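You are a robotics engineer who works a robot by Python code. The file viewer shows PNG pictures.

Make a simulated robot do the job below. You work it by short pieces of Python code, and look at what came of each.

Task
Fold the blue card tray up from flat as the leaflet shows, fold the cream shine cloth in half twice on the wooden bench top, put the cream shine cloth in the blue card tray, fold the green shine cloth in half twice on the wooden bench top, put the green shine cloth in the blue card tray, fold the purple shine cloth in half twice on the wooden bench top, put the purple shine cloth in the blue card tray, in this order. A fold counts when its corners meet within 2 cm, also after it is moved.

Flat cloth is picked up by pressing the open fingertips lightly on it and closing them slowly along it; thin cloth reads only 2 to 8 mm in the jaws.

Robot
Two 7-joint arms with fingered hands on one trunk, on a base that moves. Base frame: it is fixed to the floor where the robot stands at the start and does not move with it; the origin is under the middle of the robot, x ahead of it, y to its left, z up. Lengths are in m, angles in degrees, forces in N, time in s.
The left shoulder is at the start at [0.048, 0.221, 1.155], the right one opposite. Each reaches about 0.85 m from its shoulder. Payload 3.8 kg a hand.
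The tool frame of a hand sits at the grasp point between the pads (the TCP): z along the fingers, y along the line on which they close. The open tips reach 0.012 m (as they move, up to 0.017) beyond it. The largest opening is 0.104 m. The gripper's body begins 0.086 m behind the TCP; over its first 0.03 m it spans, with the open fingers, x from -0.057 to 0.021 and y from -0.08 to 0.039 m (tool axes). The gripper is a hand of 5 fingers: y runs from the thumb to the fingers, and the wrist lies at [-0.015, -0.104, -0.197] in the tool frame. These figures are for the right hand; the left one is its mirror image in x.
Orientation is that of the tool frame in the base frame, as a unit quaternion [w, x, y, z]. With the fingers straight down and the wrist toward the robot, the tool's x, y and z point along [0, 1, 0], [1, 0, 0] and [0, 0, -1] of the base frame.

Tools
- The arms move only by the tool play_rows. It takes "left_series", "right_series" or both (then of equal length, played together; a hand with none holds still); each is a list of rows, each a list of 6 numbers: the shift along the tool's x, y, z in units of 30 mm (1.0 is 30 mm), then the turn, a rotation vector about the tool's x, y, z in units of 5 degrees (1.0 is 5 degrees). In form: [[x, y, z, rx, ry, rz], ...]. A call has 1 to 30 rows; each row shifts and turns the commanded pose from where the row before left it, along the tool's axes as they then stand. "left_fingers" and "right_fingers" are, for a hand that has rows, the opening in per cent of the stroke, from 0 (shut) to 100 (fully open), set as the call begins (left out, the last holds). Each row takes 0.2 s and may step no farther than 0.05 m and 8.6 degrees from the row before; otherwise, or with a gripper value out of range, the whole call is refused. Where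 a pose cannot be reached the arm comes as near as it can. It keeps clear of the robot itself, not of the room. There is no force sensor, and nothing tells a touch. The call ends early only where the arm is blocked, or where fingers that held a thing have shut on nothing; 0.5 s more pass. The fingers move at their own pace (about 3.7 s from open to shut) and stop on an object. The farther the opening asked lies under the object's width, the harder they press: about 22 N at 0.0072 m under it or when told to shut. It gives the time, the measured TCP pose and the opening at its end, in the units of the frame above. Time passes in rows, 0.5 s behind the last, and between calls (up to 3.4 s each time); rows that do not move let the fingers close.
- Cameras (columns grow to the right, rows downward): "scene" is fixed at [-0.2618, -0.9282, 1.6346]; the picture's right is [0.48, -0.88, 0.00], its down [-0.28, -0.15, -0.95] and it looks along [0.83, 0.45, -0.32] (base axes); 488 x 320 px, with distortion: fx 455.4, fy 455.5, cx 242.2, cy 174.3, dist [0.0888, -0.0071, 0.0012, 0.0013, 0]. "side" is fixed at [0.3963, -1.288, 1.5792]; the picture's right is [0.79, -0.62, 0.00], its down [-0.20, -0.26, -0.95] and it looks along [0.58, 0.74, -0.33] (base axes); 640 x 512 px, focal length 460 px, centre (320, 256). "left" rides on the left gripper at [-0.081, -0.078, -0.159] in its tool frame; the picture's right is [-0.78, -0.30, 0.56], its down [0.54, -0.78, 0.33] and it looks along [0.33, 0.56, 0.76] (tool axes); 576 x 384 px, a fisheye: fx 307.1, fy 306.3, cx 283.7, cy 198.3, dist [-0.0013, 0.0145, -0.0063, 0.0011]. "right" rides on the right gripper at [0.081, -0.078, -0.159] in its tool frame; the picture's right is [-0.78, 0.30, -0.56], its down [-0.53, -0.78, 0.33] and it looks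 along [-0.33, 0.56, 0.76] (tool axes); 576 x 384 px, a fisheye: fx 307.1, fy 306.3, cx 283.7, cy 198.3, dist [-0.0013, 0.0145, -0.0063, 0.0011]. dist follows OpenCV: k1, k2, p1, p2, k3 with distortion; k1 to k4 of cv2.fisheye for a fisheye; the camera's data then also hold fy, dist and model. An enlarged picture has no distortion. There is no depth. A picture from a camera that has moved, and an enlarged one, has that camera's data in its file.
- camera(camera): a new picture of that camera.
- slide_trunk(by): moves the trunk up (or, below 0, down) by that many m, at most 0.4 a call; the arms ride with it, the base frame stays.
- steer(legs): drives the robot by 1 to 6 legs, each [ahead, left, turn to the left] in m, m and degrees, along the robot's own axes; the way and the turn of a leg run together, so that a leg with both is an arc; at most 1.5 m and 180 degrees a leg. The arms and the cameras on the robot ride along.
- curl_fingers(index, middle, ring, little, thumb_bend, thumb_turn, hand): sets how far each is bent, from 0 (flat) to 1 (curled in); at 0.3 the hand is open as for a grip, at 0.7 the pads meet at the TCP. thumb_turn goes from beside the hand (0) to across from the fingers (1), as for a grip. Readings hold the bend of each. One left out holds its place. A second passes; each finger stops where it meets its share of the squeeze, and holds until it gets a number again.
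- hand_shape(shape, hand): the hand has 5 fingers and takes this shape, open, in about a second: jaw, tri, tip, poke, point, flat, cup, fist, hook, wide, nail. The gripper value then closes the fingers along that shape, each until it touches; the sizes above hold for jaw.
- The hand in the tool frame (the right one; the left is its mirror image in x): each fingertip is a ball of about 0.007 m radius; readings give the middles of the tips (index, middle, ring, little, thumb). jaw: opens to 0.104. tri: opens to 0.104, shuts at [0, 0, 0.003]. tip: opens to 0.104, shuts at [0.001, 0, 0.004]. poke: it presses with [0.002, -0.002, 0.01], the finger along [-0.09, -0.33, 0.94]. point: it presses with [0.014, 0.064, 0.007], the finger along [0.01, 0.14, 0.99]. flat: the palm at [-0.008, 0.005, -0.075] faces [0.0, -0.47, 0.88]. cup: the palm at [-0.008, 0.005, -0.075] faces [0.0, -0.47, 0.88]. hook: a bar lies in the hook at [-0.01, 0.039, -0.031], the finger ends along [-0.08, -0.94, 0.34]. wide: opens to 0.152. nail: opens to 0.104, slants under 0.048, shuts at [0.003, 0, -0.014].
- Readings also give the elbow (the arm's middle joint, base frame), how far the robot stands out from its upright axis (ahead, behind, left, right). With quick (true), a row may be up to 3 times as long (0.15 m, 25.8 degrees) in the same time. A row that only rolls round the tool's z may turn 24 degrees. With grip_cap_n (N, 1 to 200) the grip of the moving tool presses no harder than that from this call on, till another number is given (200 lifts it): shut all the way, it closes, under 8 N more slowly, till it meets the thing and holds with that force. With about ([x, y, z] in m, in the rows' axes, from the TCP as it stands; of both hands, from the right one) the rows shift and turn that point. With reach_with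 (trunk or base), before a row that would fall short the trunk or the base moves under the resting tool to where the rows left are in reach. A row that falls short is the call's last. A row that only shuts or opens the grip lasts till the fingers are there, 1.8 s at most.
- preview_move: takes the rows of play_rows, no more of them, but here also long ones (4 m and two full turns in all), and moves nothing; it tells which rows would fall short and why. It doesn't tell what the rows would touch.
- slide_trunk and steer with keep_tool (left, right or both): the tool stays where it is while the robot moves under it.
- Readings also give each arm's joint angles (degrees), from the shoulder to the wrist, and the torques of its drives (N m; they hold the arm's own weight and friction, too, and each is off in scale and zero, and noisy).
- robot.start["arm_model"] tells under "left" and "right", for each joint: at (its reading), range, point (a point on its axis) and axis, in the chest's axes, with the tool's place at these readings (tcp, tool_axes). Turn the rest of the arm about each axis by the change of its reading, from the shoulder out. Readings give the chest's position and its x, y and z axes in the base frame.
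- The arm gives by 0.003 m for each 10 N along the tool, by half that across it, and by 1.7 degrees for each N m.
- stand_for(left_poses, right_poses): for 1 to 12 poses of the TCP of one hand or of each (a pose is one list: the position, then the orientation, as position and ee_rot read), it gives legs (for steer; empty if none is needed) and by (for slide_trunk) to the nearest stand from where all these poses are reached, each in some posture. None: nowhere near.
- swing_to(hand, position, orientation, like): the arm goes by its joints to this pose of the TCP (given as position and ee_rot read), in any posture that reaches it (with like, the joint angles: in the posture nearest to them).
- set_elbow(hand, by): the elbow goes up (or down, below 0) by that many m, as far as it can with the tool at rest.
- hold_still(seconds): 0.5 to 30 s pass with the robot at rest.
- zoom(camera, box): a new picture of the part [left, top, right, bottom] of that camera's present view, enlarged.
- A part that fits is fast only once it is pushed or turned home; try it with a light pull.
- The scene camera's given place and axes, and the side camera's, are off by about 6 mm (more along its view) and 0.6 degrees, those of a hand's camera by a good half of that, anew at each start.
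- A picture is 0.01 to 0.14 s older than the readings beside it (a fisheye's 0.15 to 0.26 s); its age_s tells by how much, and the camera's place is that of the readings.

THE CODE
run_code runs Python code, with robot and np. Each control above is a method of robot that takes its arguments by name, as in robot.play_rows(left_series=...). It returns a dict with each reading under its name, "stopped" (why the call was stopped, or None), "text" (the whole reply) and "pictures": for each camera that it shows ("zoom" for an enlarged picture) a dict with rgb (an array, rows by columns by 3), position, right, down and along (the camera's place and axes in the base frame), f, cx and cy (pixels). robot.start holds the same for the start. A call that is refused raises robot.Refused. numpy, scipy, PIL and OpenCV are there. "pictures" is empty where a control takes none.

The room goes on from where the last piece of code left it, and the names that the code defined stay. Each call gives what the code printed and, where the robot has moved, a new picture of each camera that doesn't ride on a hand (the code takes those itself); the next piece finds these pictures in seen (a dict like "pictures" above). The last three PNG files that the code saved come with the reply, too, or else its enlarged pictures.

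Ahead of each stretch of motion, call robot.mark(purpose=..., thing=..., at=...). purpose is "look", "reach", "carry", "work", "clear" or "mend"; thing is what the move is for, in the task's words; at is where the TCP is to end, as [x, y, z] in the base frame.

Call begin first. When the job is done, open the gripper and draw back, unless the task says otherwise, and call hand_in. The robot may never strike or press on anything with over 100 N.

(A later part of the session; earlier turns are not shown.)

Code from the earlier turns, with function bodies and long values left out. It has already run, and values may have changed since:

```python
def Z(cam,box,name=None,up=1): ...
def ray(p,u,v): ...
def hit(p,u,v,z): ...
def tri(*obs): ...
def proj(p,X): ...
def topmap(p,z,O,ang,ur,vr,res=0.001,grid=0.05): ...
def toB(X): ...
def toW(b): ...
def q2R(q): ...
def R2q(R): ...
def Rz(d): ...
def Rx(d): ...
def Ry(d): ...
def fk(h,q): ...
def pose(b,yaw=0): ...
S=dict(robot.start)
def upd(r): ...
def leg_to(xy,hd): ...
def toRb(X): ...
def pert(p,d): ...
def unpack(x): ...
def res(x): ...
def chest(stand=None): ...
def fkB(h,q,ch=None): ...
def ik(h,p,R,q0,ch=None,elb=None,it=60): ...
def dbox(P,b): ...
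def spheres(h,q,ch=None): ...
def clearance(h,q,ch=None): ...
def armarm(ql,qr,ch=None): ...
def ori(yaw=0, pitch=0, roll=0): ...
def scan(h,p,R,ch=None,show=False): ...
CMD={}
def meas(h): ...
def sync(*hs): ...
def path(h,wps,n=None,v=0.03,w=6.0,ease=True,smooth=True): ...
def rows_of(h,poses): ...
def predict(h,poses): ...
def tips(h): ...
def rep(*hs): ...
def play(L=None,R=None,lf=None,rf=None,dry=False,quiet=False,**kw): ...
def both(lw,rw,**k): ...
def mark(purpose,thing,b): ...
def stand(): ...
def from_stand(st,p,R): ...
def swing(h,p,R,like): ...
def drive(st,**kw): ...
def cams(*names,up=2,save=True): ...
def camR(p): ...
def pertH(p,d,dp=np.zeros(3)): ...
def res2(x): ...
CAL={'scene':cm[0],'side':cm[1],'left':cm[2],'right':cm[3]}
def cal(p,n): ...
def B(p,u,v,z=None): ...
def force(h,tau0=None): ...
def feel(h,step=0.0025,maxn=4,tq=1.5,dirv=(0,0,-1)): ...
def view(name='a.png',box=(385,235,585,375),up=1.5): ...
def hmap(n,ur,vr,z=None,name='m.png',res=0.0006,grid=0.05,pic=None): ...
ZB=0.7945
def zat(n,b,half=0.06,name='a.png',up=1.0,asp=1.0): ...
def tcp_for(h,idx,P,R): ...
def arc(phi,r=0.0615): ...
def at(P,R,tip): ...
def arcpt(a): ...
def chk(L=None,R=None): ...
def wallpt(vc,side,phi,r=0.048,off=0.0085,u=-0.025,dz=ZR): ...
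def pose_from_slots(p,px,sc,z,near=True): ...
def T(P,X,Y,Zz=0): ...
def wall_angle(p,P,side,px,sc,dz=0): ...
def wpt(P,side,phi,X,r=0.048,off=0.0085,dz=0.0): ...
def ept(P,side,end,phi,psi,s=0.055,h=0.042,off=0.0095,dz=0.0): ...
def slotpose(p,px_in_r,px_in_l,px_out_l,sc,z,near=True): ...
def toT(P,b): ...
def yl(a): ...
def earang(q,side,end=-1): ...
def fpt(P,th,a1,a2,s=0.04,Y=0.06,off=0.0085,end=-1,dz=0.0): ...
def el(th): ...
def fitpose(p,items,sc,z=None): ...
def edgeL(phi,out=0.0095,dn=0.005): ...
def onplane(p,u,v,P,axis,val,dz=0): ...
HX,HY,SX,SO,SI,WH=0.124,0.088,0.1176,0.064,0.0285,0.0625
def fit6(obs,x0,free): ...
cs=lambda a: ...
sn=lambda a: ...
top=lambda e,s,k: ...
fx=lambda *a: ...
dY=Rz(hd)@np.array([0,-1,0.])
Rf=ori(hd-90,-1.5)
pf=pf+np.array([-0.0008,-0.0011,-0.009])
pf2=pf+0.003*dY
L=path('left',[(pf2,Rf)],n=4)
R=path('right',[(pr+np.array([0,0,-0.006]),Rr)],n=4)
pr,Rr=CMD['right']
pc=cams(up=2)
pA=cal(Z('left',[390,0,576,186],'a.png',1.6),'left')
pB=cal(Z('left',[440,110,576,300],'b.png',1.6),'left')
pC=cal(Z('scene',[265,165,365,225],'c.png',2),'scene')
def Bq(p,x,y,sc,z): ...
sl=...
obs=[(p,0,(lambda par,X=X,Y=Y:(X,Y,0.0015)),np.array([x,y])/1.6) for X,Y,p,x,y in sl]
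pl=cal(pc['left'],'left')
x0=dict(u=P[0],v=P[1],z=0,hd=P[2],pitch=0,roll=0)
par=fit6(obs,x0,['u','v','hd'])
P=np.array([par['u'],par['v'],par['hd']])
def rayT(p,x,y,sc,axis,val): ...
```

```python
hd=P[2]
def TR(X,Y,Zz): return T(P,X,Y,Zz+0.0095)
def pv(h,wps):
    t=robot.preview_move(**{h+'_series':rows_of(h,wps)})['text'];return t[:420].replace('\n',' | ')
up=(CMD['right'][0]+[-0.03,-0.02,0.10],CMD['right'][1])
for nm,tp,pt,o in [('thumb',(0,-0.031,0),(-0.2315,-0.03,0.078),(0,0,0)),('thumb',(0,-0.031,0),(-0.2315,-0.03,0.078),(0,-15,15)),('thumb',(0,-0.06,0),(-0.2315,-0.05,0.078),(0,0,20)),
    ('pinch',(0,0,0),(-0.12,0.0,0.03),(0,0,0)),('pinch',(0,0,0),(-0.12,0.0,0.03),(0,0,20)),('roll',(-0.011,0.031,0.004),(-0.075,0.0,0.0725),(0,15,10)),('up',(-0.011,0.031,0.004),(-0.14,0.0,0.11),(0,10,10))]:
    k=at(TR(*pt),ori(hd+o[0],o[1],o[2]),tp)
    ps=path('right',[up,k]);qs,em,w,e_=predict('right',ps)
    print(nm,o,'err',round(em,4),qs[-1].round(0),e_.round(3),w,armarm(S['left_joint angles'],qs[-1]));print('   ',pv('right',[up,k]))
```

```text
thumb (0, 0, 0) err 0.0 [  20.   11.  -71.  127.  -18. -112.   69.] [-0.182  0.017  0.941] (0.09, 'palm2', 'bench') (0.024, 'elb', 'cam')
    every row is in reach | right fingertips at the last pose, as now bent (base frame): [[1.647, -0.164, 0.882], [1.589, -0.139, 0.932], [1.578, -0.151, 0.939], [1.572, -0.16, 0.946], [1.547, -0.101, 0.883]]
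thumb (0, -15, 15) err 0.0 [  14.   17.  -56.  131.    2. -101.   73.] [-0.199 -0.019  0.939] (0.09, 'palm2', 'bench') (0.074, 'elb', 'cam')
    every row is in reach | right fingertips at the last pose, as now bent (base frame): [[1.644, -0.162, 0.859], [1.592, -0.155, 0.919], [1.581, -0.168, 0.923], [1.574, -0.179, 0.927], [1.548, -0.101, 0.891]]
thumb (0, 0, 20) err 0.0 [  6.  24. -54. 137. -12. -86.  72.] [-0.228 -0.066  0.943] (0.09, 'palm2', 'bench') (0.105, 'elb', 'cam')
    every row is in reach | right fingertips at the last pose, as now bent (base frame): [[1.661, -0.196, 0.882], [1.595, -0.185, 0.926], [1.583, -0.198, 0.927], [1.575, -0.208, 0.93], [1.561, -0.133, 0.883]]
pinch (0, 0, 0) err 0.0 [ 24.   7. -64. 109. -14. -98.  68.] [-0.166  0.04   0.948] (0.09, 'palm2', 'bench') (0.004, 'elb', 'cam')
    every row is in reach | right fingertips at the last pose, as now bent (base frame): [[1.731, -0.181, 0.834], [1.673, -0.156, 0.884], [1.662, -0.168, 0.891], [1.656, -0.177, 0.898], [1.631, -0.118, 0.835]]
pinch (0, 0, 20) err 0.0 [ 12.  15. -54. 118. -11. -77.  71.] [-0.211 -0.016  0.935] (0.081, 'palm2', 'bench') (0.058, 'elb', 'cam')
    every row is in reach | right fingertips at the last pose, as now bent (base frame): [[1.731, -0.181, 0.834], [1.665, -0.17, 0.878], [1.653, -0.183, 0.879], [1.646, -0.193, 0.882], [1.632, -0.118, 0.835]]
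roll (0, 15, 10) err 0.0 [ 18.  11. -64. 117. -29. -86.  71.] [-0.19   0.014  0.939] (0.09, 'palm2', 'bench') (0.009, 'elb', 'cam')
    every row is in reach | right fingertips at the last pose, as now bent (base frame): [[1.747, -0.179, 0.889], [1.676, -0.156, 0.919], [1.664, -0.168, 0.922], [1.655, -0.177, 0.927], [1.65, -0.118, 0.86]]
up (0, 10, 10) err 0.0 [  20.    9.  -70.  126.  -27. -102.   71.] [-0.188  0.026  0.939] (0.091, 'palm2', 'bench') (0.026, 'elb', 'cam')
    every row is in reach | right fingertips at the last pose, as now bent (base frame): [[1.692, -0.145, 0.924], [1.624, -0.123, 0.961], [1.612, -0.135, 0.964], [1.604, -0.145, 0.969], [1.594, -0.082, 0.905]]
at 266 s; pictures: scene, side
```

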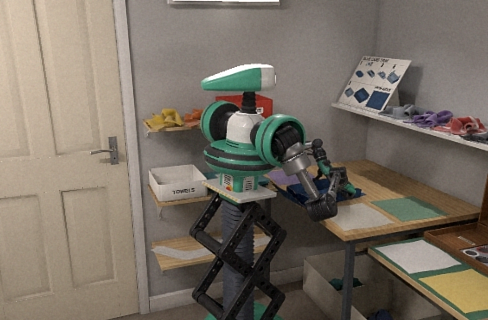

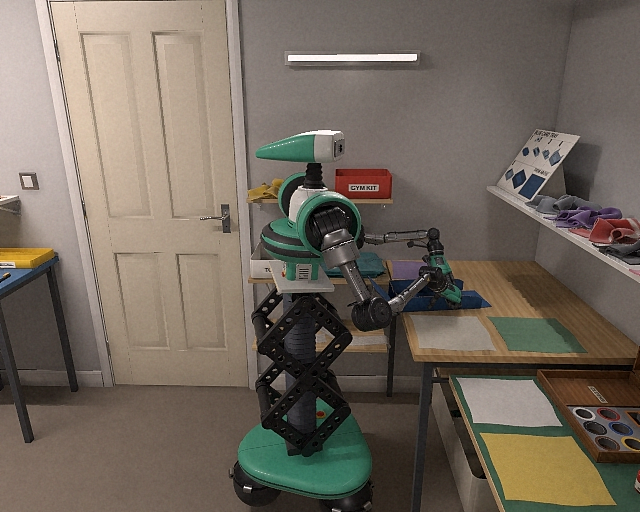

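```python
for nm,tp,pt,o in [('f',(-0.011,0.031,0.004),(-0.24,-0.03,0.078),(0,0,20)),('f',(-0.011,0.031,0.004),(-0.24,-0.03,0.078),(0,10,15)),('f',(-0.011,0.031,0.004),(-0.24,-0.03,0.078),(15,5,15)),('f',(-0.011,0.031,0.004),(-0.24,-0.04,0.078),(0,0,5)),('f',(-0.011,0.031,0.004),(-0.24,-0.04,0.078),(30,5,15)),('f',(-0.011,0.031,0.004),(-0.24,-0.04,0.078),(0,20,15))]:
    k=at(TR(*pt),ori(hd+o[0],o[1],o[2]),tp)
    k0=(k[0]+[0.03,-0.05,0.06],k[1])
    ps=path('right',[up,k0,k]);qs,em,w,e_=predict('right',ps)
    print(nm,o,'err',round(em,4),qs[-1].round(0),e_.round(3),w,armarm(S['left_joint angles'],qs[-1]));print('   ',pv('right',[up,k0,k])[:300])
print([ (j['range']) for j in robot.start['arm_model']['right']['joints']] if 'joints' in robot.start['arm_model']['right'] else robot.start['arm_model']['right'])
view('a.png',(250,180,450,340),1.5)
```

```text
f (0, 0, 20) err 0.0799 [  3.  21. -74. 140. -29. -94.  80.] [-0.254 -0.053  0.936] (0.091, 'palm2', 'bench') (0.076, 'sh2', 'cam')
    right hand would fall short: row 2, 3 (row 2: joint 4 at its end (1 is at the shoulder); short by 0.121 m and 3.0 degrees; the last pose is in reach with the trunk moved by 0.1 m; with reach_with the robot looks for a place from which the rows are in reach) | right fingertips at the last pose, as no
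f (0, 10, 15) err 0.0569 [  2.  19. -80. 135. -45. -94.  79.] [-0.265 -0.047  0.934] (0.091, 'palm2', 'bench') (0.07, 'sh2', 'cam')
    right hand would fall short: row 2, 3 (row 2: joint 4 at its end (1 is at the shoulder); short by 0.126 m and 7.0 degrees; the last pose is in reach with the trunk moved by 0.05 m; with reach_with the robot looks for a place from which the rows are in reach) | right fingertips at the last pose, as n
f (15, 5, 15) err 0.1084 [  1.  26. -72. 142. -27. -86.  65.] [-0.255 -0.08   0.944] (0.091, 'palm2', 'bench') (0.093, 'sh2', 'cam')
    right hand would fall short: row 2, 3 (row 2: joint 4 at its end (1 is at the shoulder); short by 0.126 m and 8.0 degrees; the last pose is in reach with the trunk moved by 0.05 m; with reach_with the robot looks for a place from which the rows are in reach) | right fingertips at the last pose, as n
f (0, 0, 5) err 0.0269 [   3.   10.  -74.  134.  -36. -109.   67.] [-0.268 -0.002  0.926] (0.091, 'palm2', 'bench') (0.054, 'sh2', 'cam')
    right hand would fall short: row 2, 3 (row 2: joint 4 at its end (1 is at the shoulder); short by 0.1 m and 8.0 degrees; the last pose is in reach with the trunk moved by 0.1 m; with reach_with the robot looks for a place from which the rows are in reach) | right fingertips at the last pose, as now 
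f (30, 5, 15) err 0.148 [ -4.  34. -60. 143. -11. -73.  49.] [-0.263 -0.121  0.963] (0.091, 'palm2', 'bench') (0.145, 'sh2', 'cam')
    right hand would fall short: row 2, 3 (row 2: joint 4 at its end (1 is at the shoulder); short by 0.123 m and 15.0 degrees; the last pose is in reach with the trunk moved by 0.05 m; with reach_with the robot looks for a place from which the rows are in reach) | right fingertips at the last pose, as 
f (0, 20, 15) err 0.0584 [ -7.  23. -80. 133. -62. -84.  81.] [-0.302 -0.075  0.943] (0.091, 'palm2', 'bench') (0.095, 'sh2', 'cam')
    right hand would fall short: row 2, 3 (row 2: joint 4 at its end (1 is at the shoulder); short by 0.136 m and 11.0 degrees; no clear posture reaches the last pose from here; it does with the base -0.1 m ahead and 0.0 to the left; with reach_with the robot looks for a place from which the rows are in
{'at': [50.64, 67.69, -27.64, 117.25, -119.49, 82.56, -144.44], 'range': [[-66.0, 170.0], [-23.0, 147.0], [-147.0, 147.0], [2.0, 144.0], [-164.0, 164.0], [-115.0, 115.0], [-172.0, 172.0]], 'point': [[0.0397, -0.152, 0.0002], [0.0397, -0.2211, 0.0002], [0.0654, -0.3021, -0.0208], [0.1518, -0.486, -0.0578], [0.2409, -0.4471, -0.0085], [0.3881, -0.3177, 0.098], [0.4269, -0.3175, 0.059]], 'axis': [[0.0, -1.0, 0.0], [-0.634, 0.0, -0.7733], [0.2936, -0.9251, -0.2407], [-0.3396, -0.3363, 0.8784], [0.66, 0.5802, 0.4772], [-0.4162, 0.8112, -0.4107], [0.7057, 0.0033, -0.7085]], 'slides': [False, False, False, False, False, False, False], 'tcp': [0.5186, -0.3021, -0.0831], 'tool_axes': [[-0.0051, 1.0, -0.0004], [0.9905, 0.0051, 0.1372], [0.1372, 0.0003, -0.9905]]}
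at 266 s; pictures: scene, side, a.png
```

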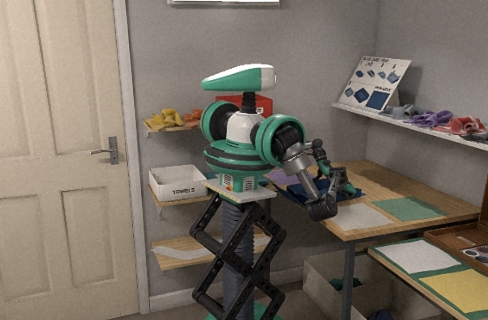

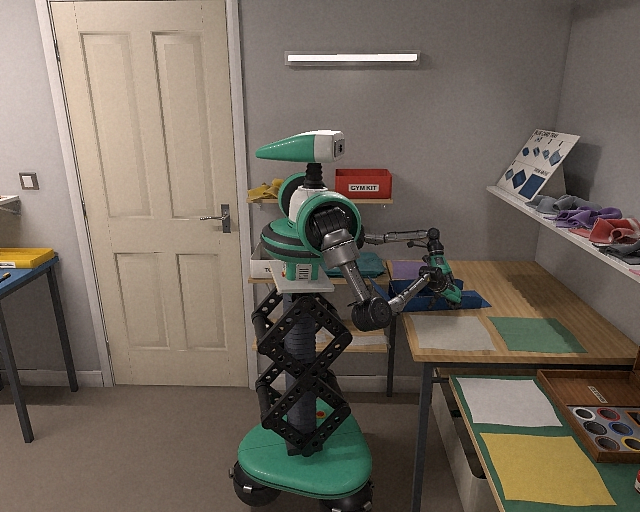

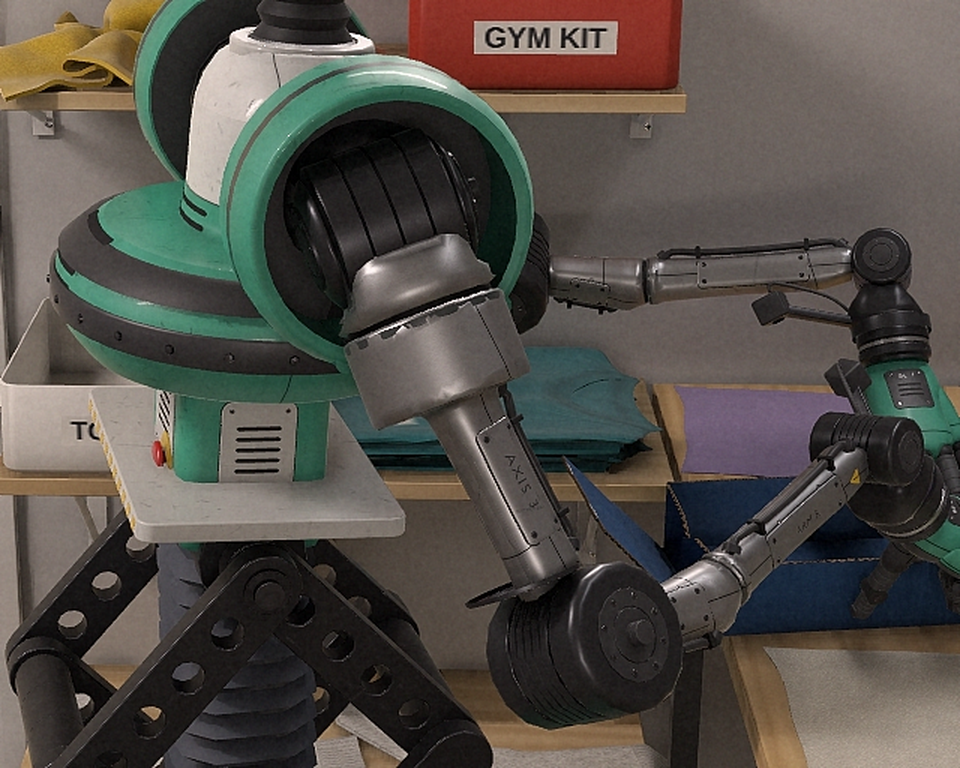

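```python
import itertools
tpM=np.array([-0.011,0.031,0.004])
res=[]
for Y,yw,pt,rl in itertools.product((-0.02,0.01,0.04),(-15,0),(-10,0,10),(0,10,20)):
    R_=ori(hd+yw,pt,rl)
    ks=[at(TR(-0.10,-0.06,0.125),ori(hd,0,15),tpM),at(TR(-0.232,Y,0.118),R_,tpM),at(TR(-0.240,Y,0.080),R_,tpM)]
    ps=path('right',[up]+ks,v=0.05,w=8);qs,em,w,e_=predict('right',ps)
    q4=max(q[3] for q in qs);q6=min(q[5] for q in qs);aa=min(armarm(S['left_joint angles'],q)[0] for q in qs[-8:])
    if em<0.003: res.append((Y,yw,pt,rl,round(q4),round(q6),aa,pv('right',[up]+ks)[:90]))
for r in res: print(r)
```

```text
(-0.02, -15, -10, 20, 137, -114, 0.062, "right hand would fall short: row 3, 4 (row 3: the arm would meet the robot's body; short b")
(-0.02, -15, 0, 20, 138, -112, 0.041, "right hand would fall short: row 3, 4 (row 3: the arm would meet the robot's body; short b")
(-0.02, -15, 10, 20, 137, -110, 0.035, "right hand would fall short: row 3, 4 (row 3: the arm would meet the robot's body; short b")
(-0.02, 0, -10, 20, 141, -109, 0.071, "right hand would fall short: row 3, 4 (row 3: the arm would meet the robot's body; short b")
(-0.02, 0, 0, 10, 137, -114, 0.037, "right hand would fall short: row 3, 4 (row 3: the arm would meet the robot's body; short b")
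(-0.02, 0, 0, 20, 142, -104, 0.06, "right hand would fall short: row 3, 4 (row 3: the arm would meet the robot's body; short b")
(-0.02, 0, 10, 10, 138, -111, 0.04, "right hand would fall short: row 3, 4 (row 3: the arm would meet the robot's body; short b")
(-0.02, 0, 10, 20, 141, -100, 0.061, "right hand would fall short: row 3, 4 (row 3: the arm would meet the robot's body; short b")
(0.01, -15, -10, 20, 135, -114, 0.042, "right hand would fall short: row 3, 4 (row 3: the arm would meet the robot's body; short b")
(0.01, -15, 0, 20, 136, -113, 0.021, "right hand would fall short: row 3, 4 (row 3: the arm would meet the robot's body; short b")
(0.01, -15, 10, 20, 136, -111, 0.015, "right hand would fall short: row 3, 4 (row 3: the arm would meet the robot's body; short b")
(0.01, 0, -10, 20, 137, -109, 0.049, "right hand would fall short: row 3, 4 (row 3: the arm would meet the robot's body; short b")
(0.01, 0, 0, 10, 135, -114, 0.016, "right hand would fall short: row 3, 4 (row 3: the arm would meet the robot's body; short b")
(0.01, 0, 0, 20, 137, -105, 0.035, "right hand would fall short: row 3, 4 (row 3: the arm would meet the robot's body; short b")
(0.01, 0, 10, 10, 136, -111, 0.019, "right hand would fall short: row 3, 4 (row 3: the arm would meet the robot's body; short b")
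(0.01, 0, 10, 20, 138, -101, 0.037, "right hand would fall short: row 3, 4 (row 3: the arm would meet the robot's body; short b")
(0.04, -15, -10, 20, 135, -114, 0.015, "right hand would fall short: row 3, 4 (row 3: the arm would meet the robot's body; short b")
(0.04, -15, 0, 20, 135, -113, -0.005, "right hand would fall short: row 3, 4 (row 3: the arm would meet the robot's body; short b")
(0.04, -15, 10, 20, 135, -112, -0.002, "right hand would fall short: row 3, 4 (row 3: the arm would meet the robot's body; short b")
(0.04, 0, -10, 20, 135, -109, 0.029, "right hand would fall short: row 3, 4 (row 3: the arm would meet the robot's body; short b")
(0.04, 0, 0, 10, 135, -114, -0.008, "right hand would fall short: row 3, 4 (row 3: the arm would meet the robot's body; short b")
(0.04, 0, 0, 20, 135, -106, 0.014, "right hand would fall short: row 3, 4 (row 3: the arm would meet the robot's body; short b")
(0.04, 0, 10, 10, 135, -112, 0.004, "right hand would fall short: row 3, 4 (row 3: the arm would meet the robot's body; short b")
(0.04, 0, 10, 20, 136, -102, 0.016, "right hand would fall short: row 3, 4 (row 3: the arm would meet the robot's body; short b")
at 266 s; pictures: scene, side
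```

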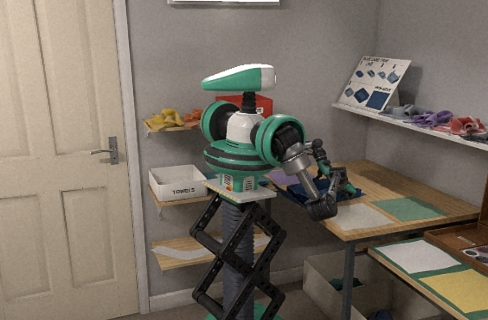

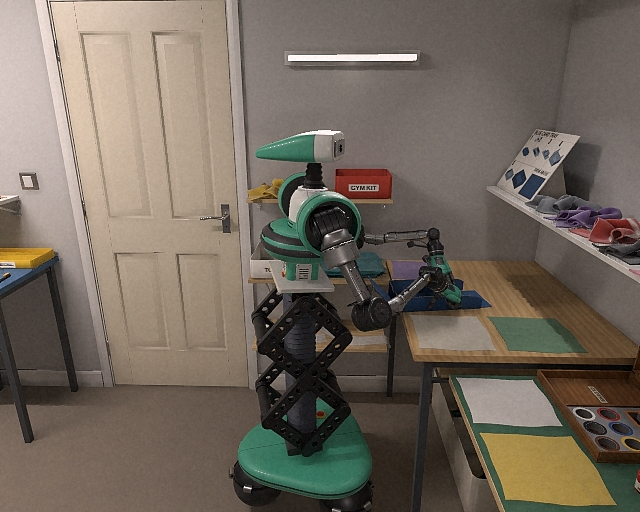

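```python
Rj=ori(hd,0,15)
tpT=np.array([0,-0.036,0.007])
k1=(CMD['right'][0]+[-0.03,-0.035,0.05],CMD['right'][1])
k2=at(TR(-0.17,-0.10,0.125),ori(hd,0,18),tpT)
k3=at(TR(-0.232,-0.012,0.122),Rj,tpT)
k4=at(TR(-0.240,-0.005,0.078),Rj,tpT)
print(pv('right',[k1,k2,k3,k4]))
ok=chk(None,path('right',[k1,k2,k3,k4]))
print(ok)
```

```text
every row is in reach | right fingertips at the last pose, as now bent (base frame): [[1.656, -0.142, 0.889], [1.592, -0.128, 0.935], [1.581, -0.141, 0.937], [1.573, -0.151, 0.941], [1.557, -0.079, 0.89]]
 chk right err 0.0008 (0.088, 'palm2', 'bench') [ 13.  15. -67. 132. -18. -98.  75.] [-0.208 -0.01   0.935]
 armarm (0.053, 'elb', 'cam')
True
at 266 s; pictures: scene, side
```

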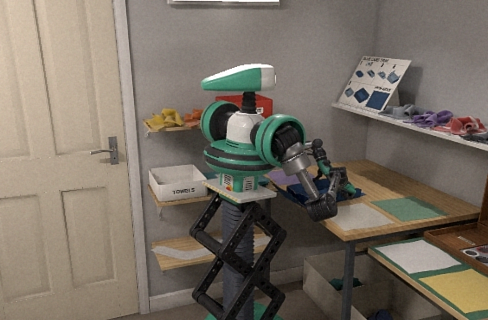

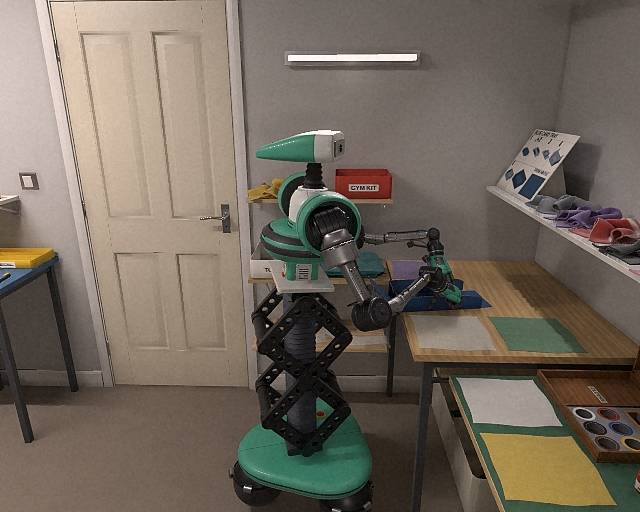

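```python
mark('work','blue card tray',CMD['left'][0])
upd(robot.curl_fingers(middle=0.04,hand='left'))
mark('reach','blue card tray',k3[0])
upd(robot.hand_shape(shape='jaw',hand='right'))
rep()
play(R=path('right',[k1,k2,k3],v=0.035),rf=55); rep('left')
print(S['left_bend'],np.array(S['right_fingertips']).round(4))
print([toT(P,t).round(4) for t in tips('left')]);print([toT(P,t-[0,0,0.0095]).round(4) for t in tips('right')])
pc=cams(up=2)
pC=cal(Z('scene',[255,140,375,220],'c.png',2),'scene')
view('a.png',(345,235,485,335),1.5)
```

```text
left p [0.1368 0.4127 0.8392] err mm [ 0.4 -1.4  1.3] rot [-0.2 -0.3  0. ] gap 0.1666 q [48.7, 11.9, -35.2, 62.1, 66.0, -84.9, -72.7] elb [-0.191  0.548  1.03 ] (0.084, 'elb', 'upper')
right p [0.1584 0.3006 0.8384] err mm [1.6 0.4 0. ] rot [0.1 0.1 0. ] gap 0.0957 q [21.3, 24.5, -32.8, 102.1, 19.9, -59.9, 52.6] elb [-0.148 -0.054  0.966] (0.079, 'palm2', 'bench')
right p [-0.102   0.3618  0.9341] err mm [ 0.3 -0.  -0.2] rot [ 0.  -0.1 -0.1] gap 0.0571 q [16.4, 12.1, -64.2, 136.0, -15.8, -105.5, 71.2] elb [-0.195  0.007  0.938] (0.161, 'elb', 'bench')
left p [0.1365 0.414  0.8379] err mm [ 0.1 -0.1 -0. ] rot [-0.  -0.1  0.1] gap 0.1657 q [48.7, 11.9, -35.4, 61.8, 65.8, -84.8, -72.7] elb [-0.191  0.548  1.03 ] (0.083, 'elb', 'upper')
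[0.0, 0.03, 0.0, 0.0, 0.0, 1.0] [[ 0.0065  0.0354  0.0044]
 [-0.0104  0.0359  0.0035]
 [-0.0283  0.036   0.0016]
 [-0.0426  0.0379 -0.0117]
 [-0.0009 -0.0374  0.0026]]
[array([ 0.0363, -0.0954,  0.0636]), array([ 0.058 , -0.1017,  0.0569]), array([ 0.0806, -0.0974,  0.063 ]), array([ 0.0998, -0.0755,  0.0759]), array([0.0477, 0.0849, 0.0605])]
[array([-0.1603, -0.0065,  0.1261]), array([-0.1598, -0.0231,  0.1226]), array([-0.1598, -0.0409,  0.1198]), array([-0.1579, -0.0581,  0.129 ]), array([-0.2331, -0.014 ,  0.1258])]
at 272 s; pictures: scene, side, h.png, c.png, a.png
```

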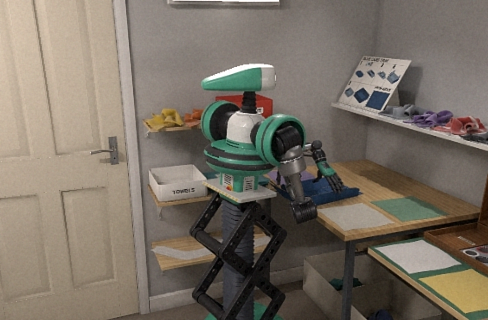

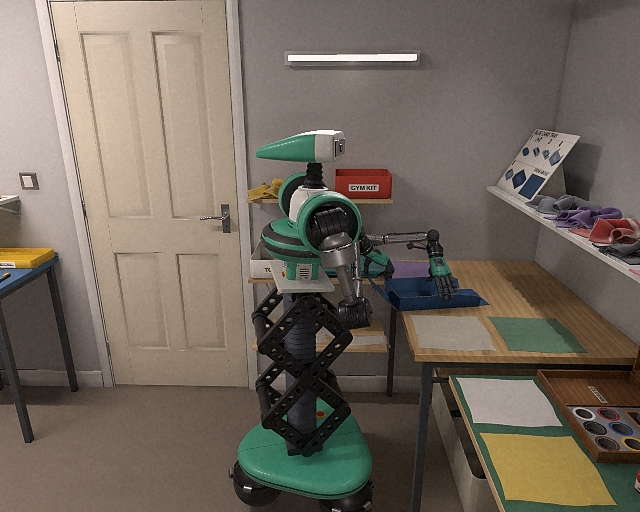

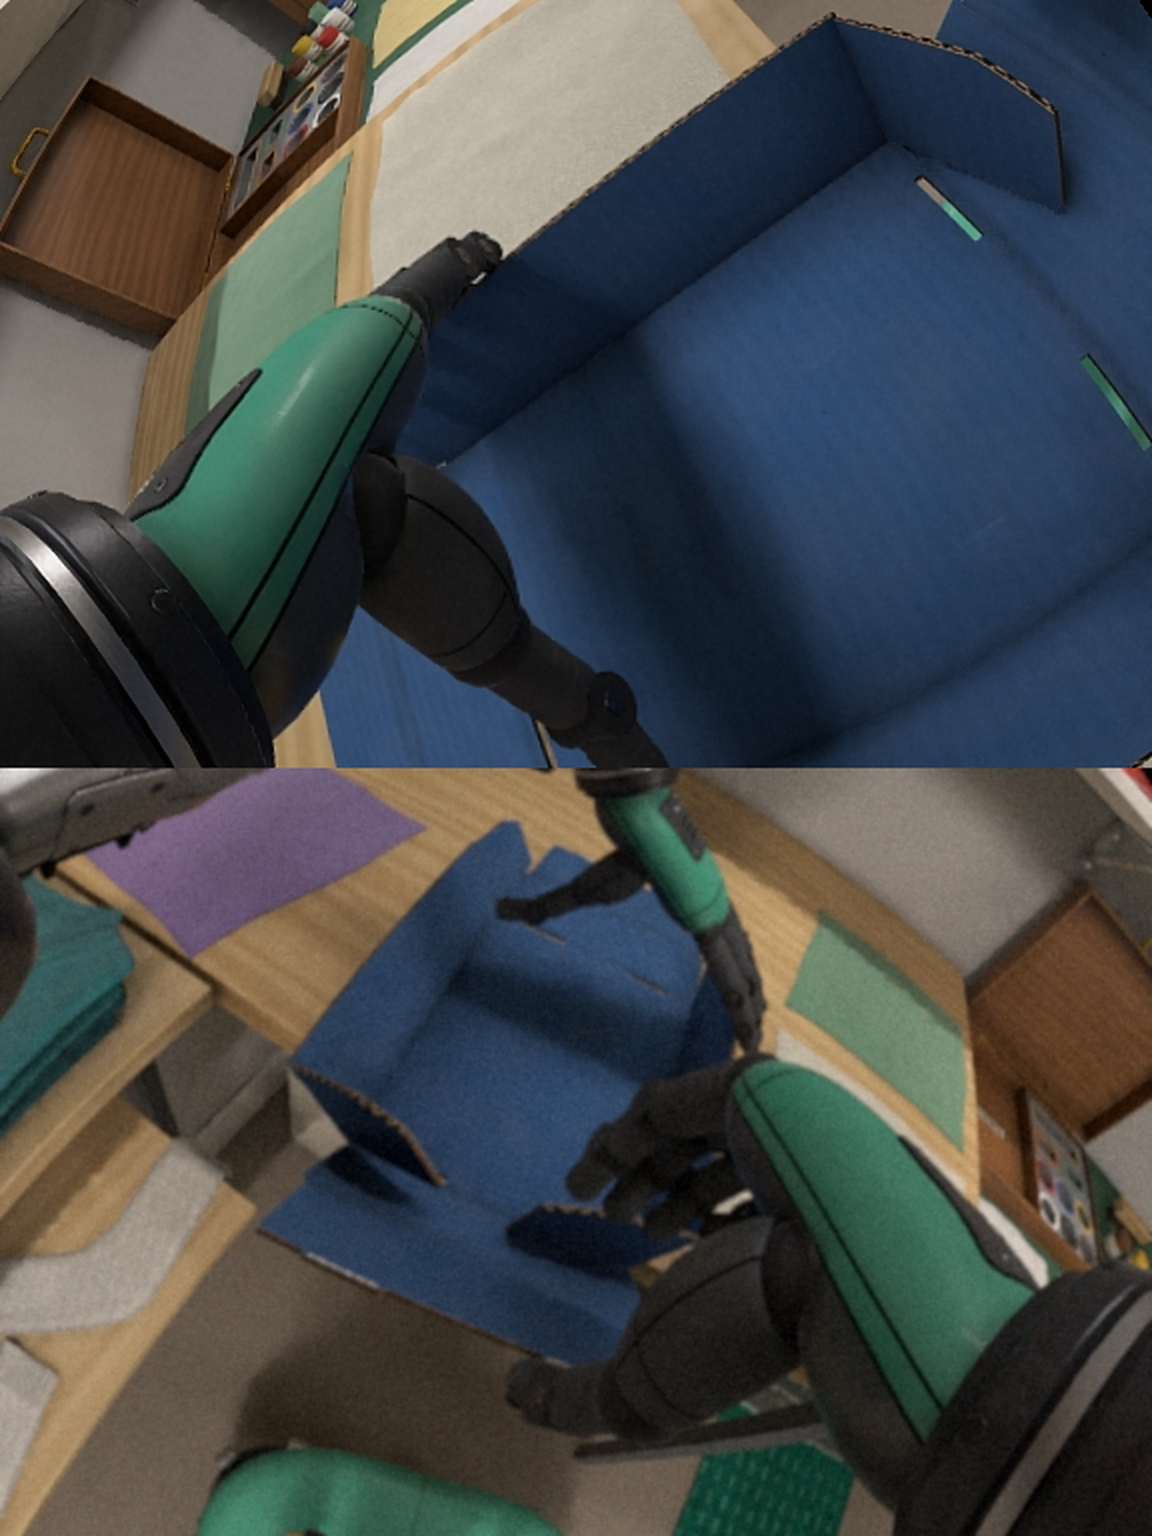

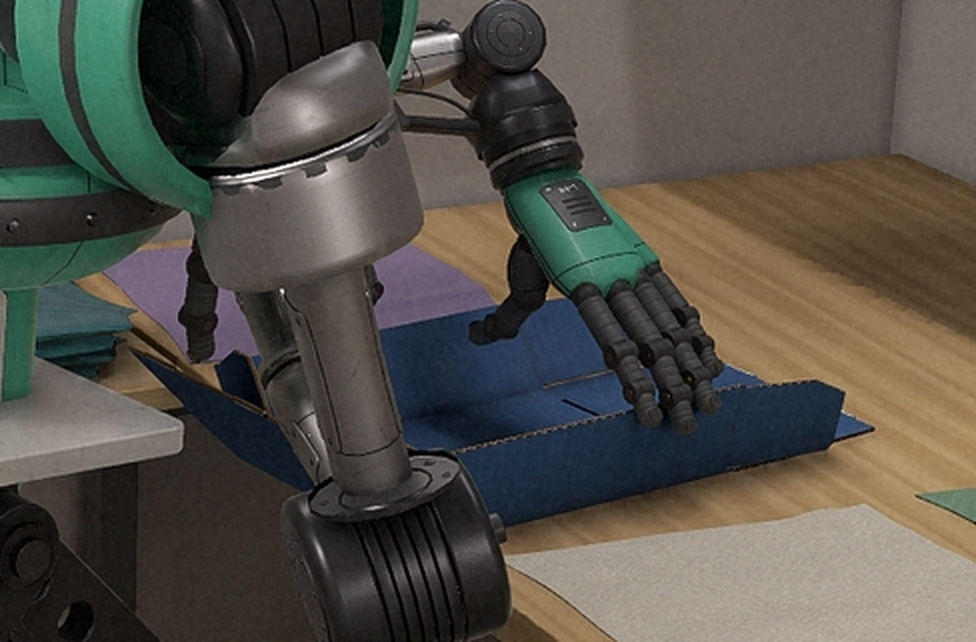

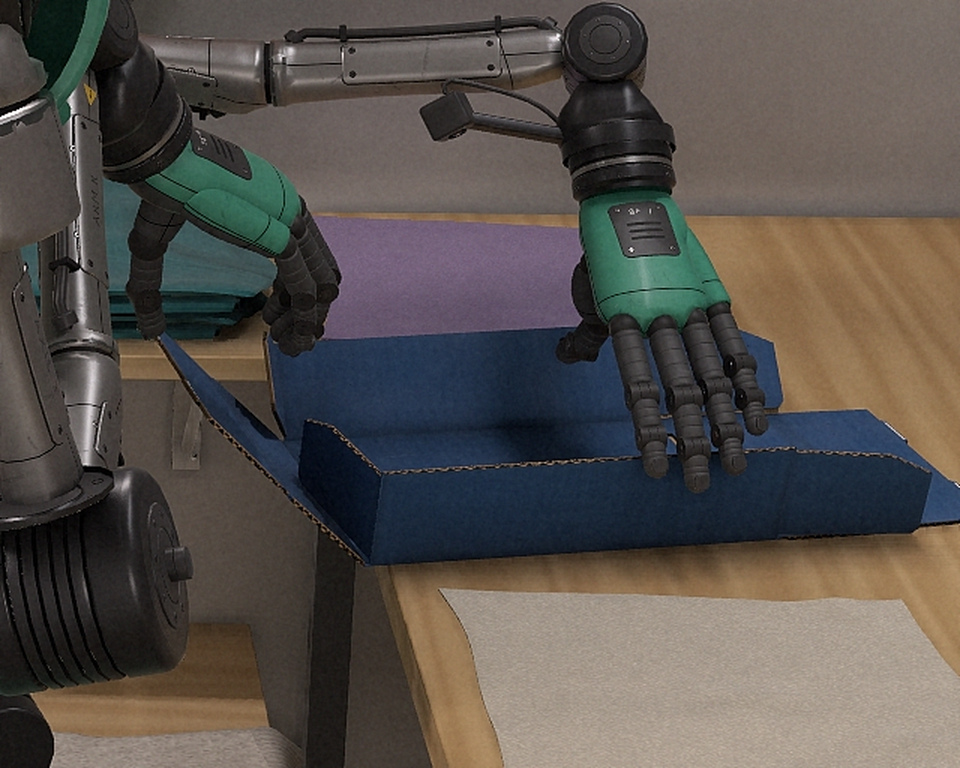

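```python
pA=cal(Z('left',[400,0,576,240],'a.png',1.6),'left')
pB=cal(Z('right',[110,100,330,320],'b.png',1.6),'right')
pC=cal(Z('right',[210,10,390,190],'c.png',1.6),'right')
```

```text
at 272 s; pictures: a.png, b.png, c.png
```

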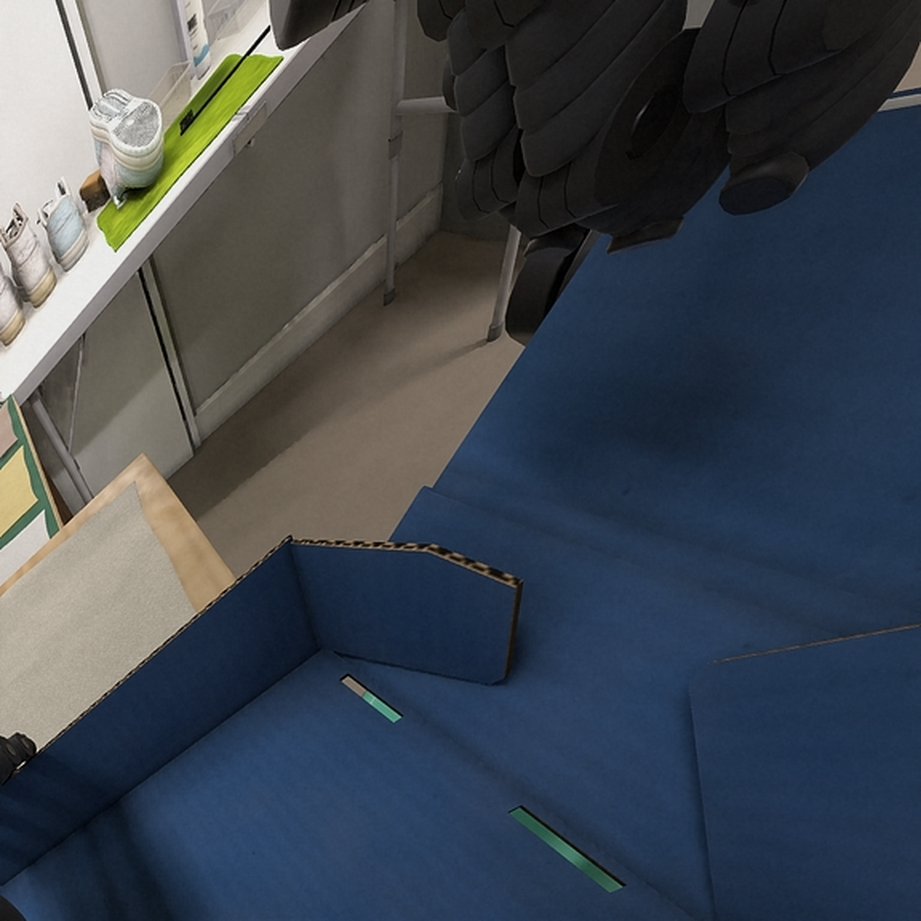

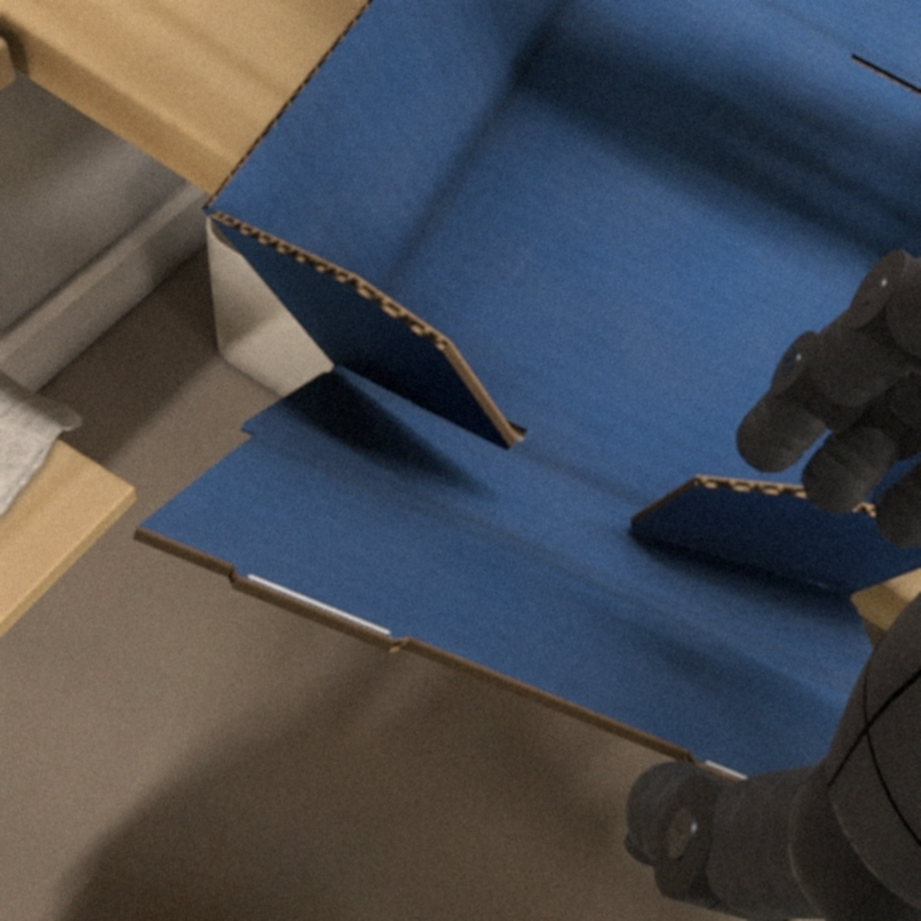

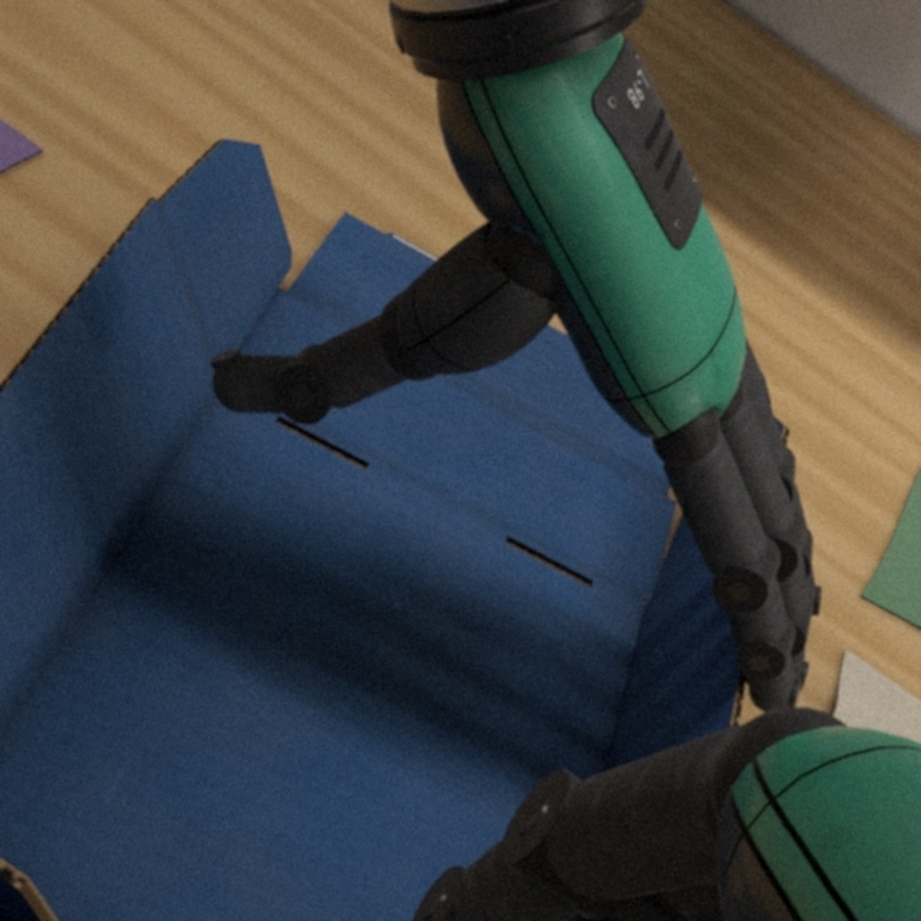

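```python
rep()
def o_(p,dz,fn,x,y): return (p,dz,fn,np.array([x,y])/1.6)
def cst(X,Y,Zz=0.0015): return lambda par:(X,Y,Zz)
def wallc(side,key,X): return lambda par:(X,side*(HY+0.0635*np.cos(np.radians(par[key]))),0.0635*np.sin(np.radians(par[key])))
def earp(side,key,ek,s,h):
    def f(par):
        f_,a=np.radians(par[key]),np.radians(par[ek])
        hv=np.array([0,side*np.cos(f_),np.sin(f_)]);nin=np.array([0,-side*np.sin(f_),np.cos(f_)])
        return np.array([-HX+0.002,side*HY,0])+h*hv+s*(np.cos(a)*np.array([-1,0,0])+np.sin(a)*nin)
    return f
dzr=-0.0095
obs=[o_(pA,0,cst(-SX,-SO),343,677),o_(pA,0,cst(-SX,-SI),398,718),o_(pA,0,cst(-SX,SI),515,809),o_(pA,0,cst(-SX,SO),620,888),
     o_(pA,0,wallc(-1,'pr',-HX+0.002),289,538),o_(pA,0,earp(-1,'pr','er',0.079,0.05),520,584),
     o_(pC,-dzr,cst(SX,SO),279,420),o_(pC,-dzr,cst(SX,SI),367,465),o_(pC,-dzr,cst(SX,-SI),508,539),o_(pC,-dzr,cst(SX,-SO),591,583),
     o_(pB,-dzr,wallc(1,'pl',-HX+0.002),206,208),o_(pB,-dzr,earp(1,'pl','el',0.079,0.05),447,345),o_(pB,-dzr,earp(1,'pl','el',0.079,0.006),517,441),
     o_(pB,-dzr,earp(-1,'pr','er',0.079,0.05),696,480),o_(pA,0,earp(1,'pl','el',0.079,0.006),716,661)]
x0=dict(u=P[0],v=P[1],z=0,hd=P[2],pitch=0,roll=0,pl=50,pr=75,el=80,er=76)
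par=fit6(obs,x0,['u','v','hd','pl','pr','el','er'])
par2=fit6(obs,x0,['u','v','z','hd','roll','pitch','pl','pr','el','er'])
oL=[o for o in obs if o[0] is pA];oR=[o for o in obs if o[0] is not pA]
parL=fit6(oL,dict(par),['u','v','hd','pr','er'])
parR=fit6(oR,dict(par),['u','v','hd','pl','el'])
```

```text
left p [0.1365 0.414  0.8379] err mm [ 0.1 -0.1 -0. ] rot [-0.  -0.1  0.1] gap 0.1657 q [48.7, 11.9, -35.4, 61.8, 65.8, -84.8, -72.7] elb [-0.191  0.548  1.03 ] (0.083, 'elb', 'upper')
right p [-0.102   0.3618  0.9341] err mm [ 0.3 -0.  -0.2] rot [ 0.  -0.1 -0.1] gap 0.0571 q [16.4, 12.1, -64.2, 136.0, -15.8, -105.5, 71.2] elb [-0.195  0.007  0.938] (0.161, 'elb', 'bench')
{'u': 0.0837, 'v': 0.4162, 'z': 0.0, 'hd': 10.4899, 'pitch': 0.0, 'roll': 0.0, 'pl': 54.6788, 'pr': 82.4228, 'el': 70.4224, 'er': 76.2656} res mm [ 0.5 -0.5 -0.  -0.4 -0.3 -1.9 -2.7 -3.3  5.3 -0.6 -3.1 -0.5 -1.5 -2.2 -0.  -1.4  0.9 -1.7  2.3 -1.6 -5.   2.5 -7.7  0.7 -5.2  5.3  0.7  4.  -3.3  6.4]
{'u': 0.0853, 'v': 0.417, 'z': 0.0006, 'hd': 10.3036, 'pitch': 1.9616, 'roll': 1.0716, 'pl': 56.9477, 'pr': 84.9432, 'el': 68.1695, 'er': 74.456} res mm [-0.8 -1.3 -1.  -1.3  0.1 -2.2 -0.1 -2.5  2.3  0.3 -1.4 -0.5 -1.6 -1.5 -0.6 -0.3 -0.6  0.2  0.2  0.7 -0.8 -5.4 -3.4 -2.  -3.6  3.7 -0.1  1.4 -1.7  1.9]
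{'u': 0.083, 'v': 0.4189, 'z': 0.0, 'hd': 11.6359, 'pitch': 0.0, 'roll': 0.0, 'pl': 54.6788, 'pr': 82.7664, 'el': 70.4224, 'er': 75.3001} res mm [-0.4  0.8 -0.   0.4  1.6 -2.   1.2 -3.9  3.7  1.6 -1.2 -1.2 -1.7  5.2]
{'u': 0.0838, 'v': 0.4169, 'z': 0.0, 'hd': 9.8648, 'pitch': 0.0, 'roll': 0.0, 'pl': 59.2372, 'pr': 82.4228, 'el': 75.3951, 'er': 76.2656} res mm [-0.6 -2.5  0.6 -1.5  1.3 -1.4  2.7 -1.  -1.9  0.5  1.2 -1.5 -0.1  2.4 -1.4  3. ]
at 272 s; pictures: none, as the robot has not moved
```

```python
P=np.array([0.084,0.417,10.0]);hd=P[2];X0=0.04
tipTL=np.array([-0.0006,-0.0834,-0.0157])
RL=ori(hd-90,8);Rw=ori(hd,0,25)
midR=np.array([0.003,0,0.0025])
def eL(phi,out,upz): 
    a=np.radians(phi);return T(P,X0,HY+0.0635*np.cos(a)+out,0.0635*np.sin(a)+upz)
pl0,Rl0=CMD['left']
l1=(pl0+[0,0.003,0.022],ori(hd-90,2)); l2=at(eL(57,0.009,0.016),RL,tipTL)
r1=at(TR(-0.10,-0.125,0.125),ori(hd,0,22),midR); r2=at(TR(0.0,-0.165,0.085),Rw,midR); r3=at(TR(0.045,-0.145,0.038),Rw,midR)
R=path('right',[r1,r2,r3],v=0.035);L=path('left',[l1,l2],n=len(R)-3)
print(chk(L,R),pv('right',[r1,r2,r3])[:60],len(R))
```

```text
chk left err 0.0 (0.064, 'elb', 'upper') [ 45.  19. -27.  66.  76. -89. -78.] [-0.22   0.583  1.023]
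 chk right err 0.0 (0.084, 'palm2', 'bench') [ 20.  29. -32. 105.  24. -59.  51.] [-0.151 -0.078  0.973]
 armarm (0.092, 'elb', 'cam')
True every row is in reach | right fingertips at the last pose, a 11
at 272 s; pictures: scene, side
```

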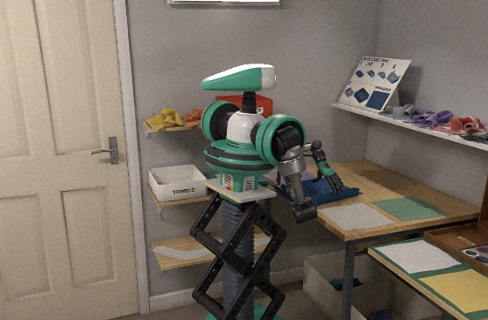

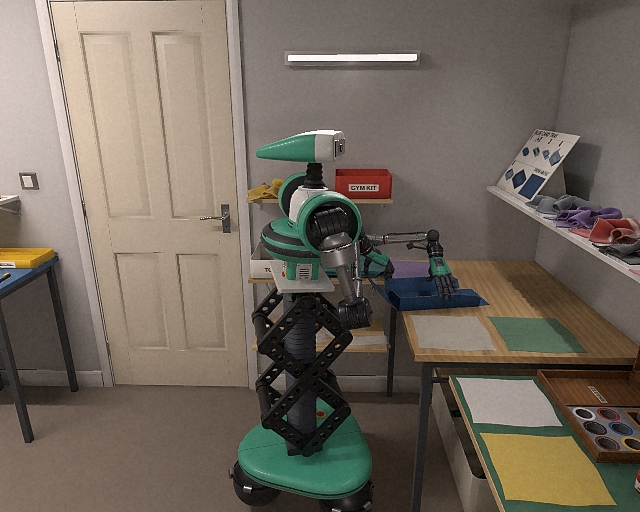

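```python
mark('mend','blue card tray',l2[0])
upd(robot.curl_fingers(middle=0.0,hand='left'))
play(L=L,R=R,rf=100)
print(S['left_bend'],np.array(S['left_fingertips']).round(4),np.array(S['right_fingertips']).round(4))
pc=cams(up=2)
th=tips('left')[4]
p3=zat('left',th,0.05,'c.png',1.0);print(proj(p3,toW(th)))
view('a.png',(365,245,505,335),1.5)
```

```text
left p [0.116  0.4698 0.8613] err mm [ 0.1 -0.3 -0. ] rot [-0.2  0.1  0.2] gap 0.1657 q [44.5, 19.4, -26.3, 66.1, 75.6, -89.0, -77.7] elb [-0.22   0.582  1.022] (0.064, 'elb', 'upper')
right p [0.155  0.2779 0.8441] err mm [ 0.8 -0.4 -0.4] rot [-0.  0. -0.] gap 0.104 q [19.9, 28.9, -31.3, 105.1, 24.5, -59.4, 50.5] elb [-0.151 -0.076  0.972] (0.085, 'palm2', 'bench')
[0.0, 0.0, 0.0, 0.0, 0.0, 1.0] [[-0.0113  0.0963 -0.0242]
 [ 0.011   0.1056 -0.0205]
 [ 0.0321  0.0967 -0.0237]
 [ 0.0522  0.0759 -0.0359]
 [-0.0004 -0.0839 -0.0165]] [[ 0.0063  0.0582  0.0025]
 [-0.012   0.0586  0.0031]
 [-0.028   0.0591 -0.0001]
 [-0.042   0.054  -0.017 ]
 [ 0.0004 -0.0585  0.0016]]
[[277.7201 430.1988]]
at 275 s; pictures: scene, side, h.png, c.png, a.png
```

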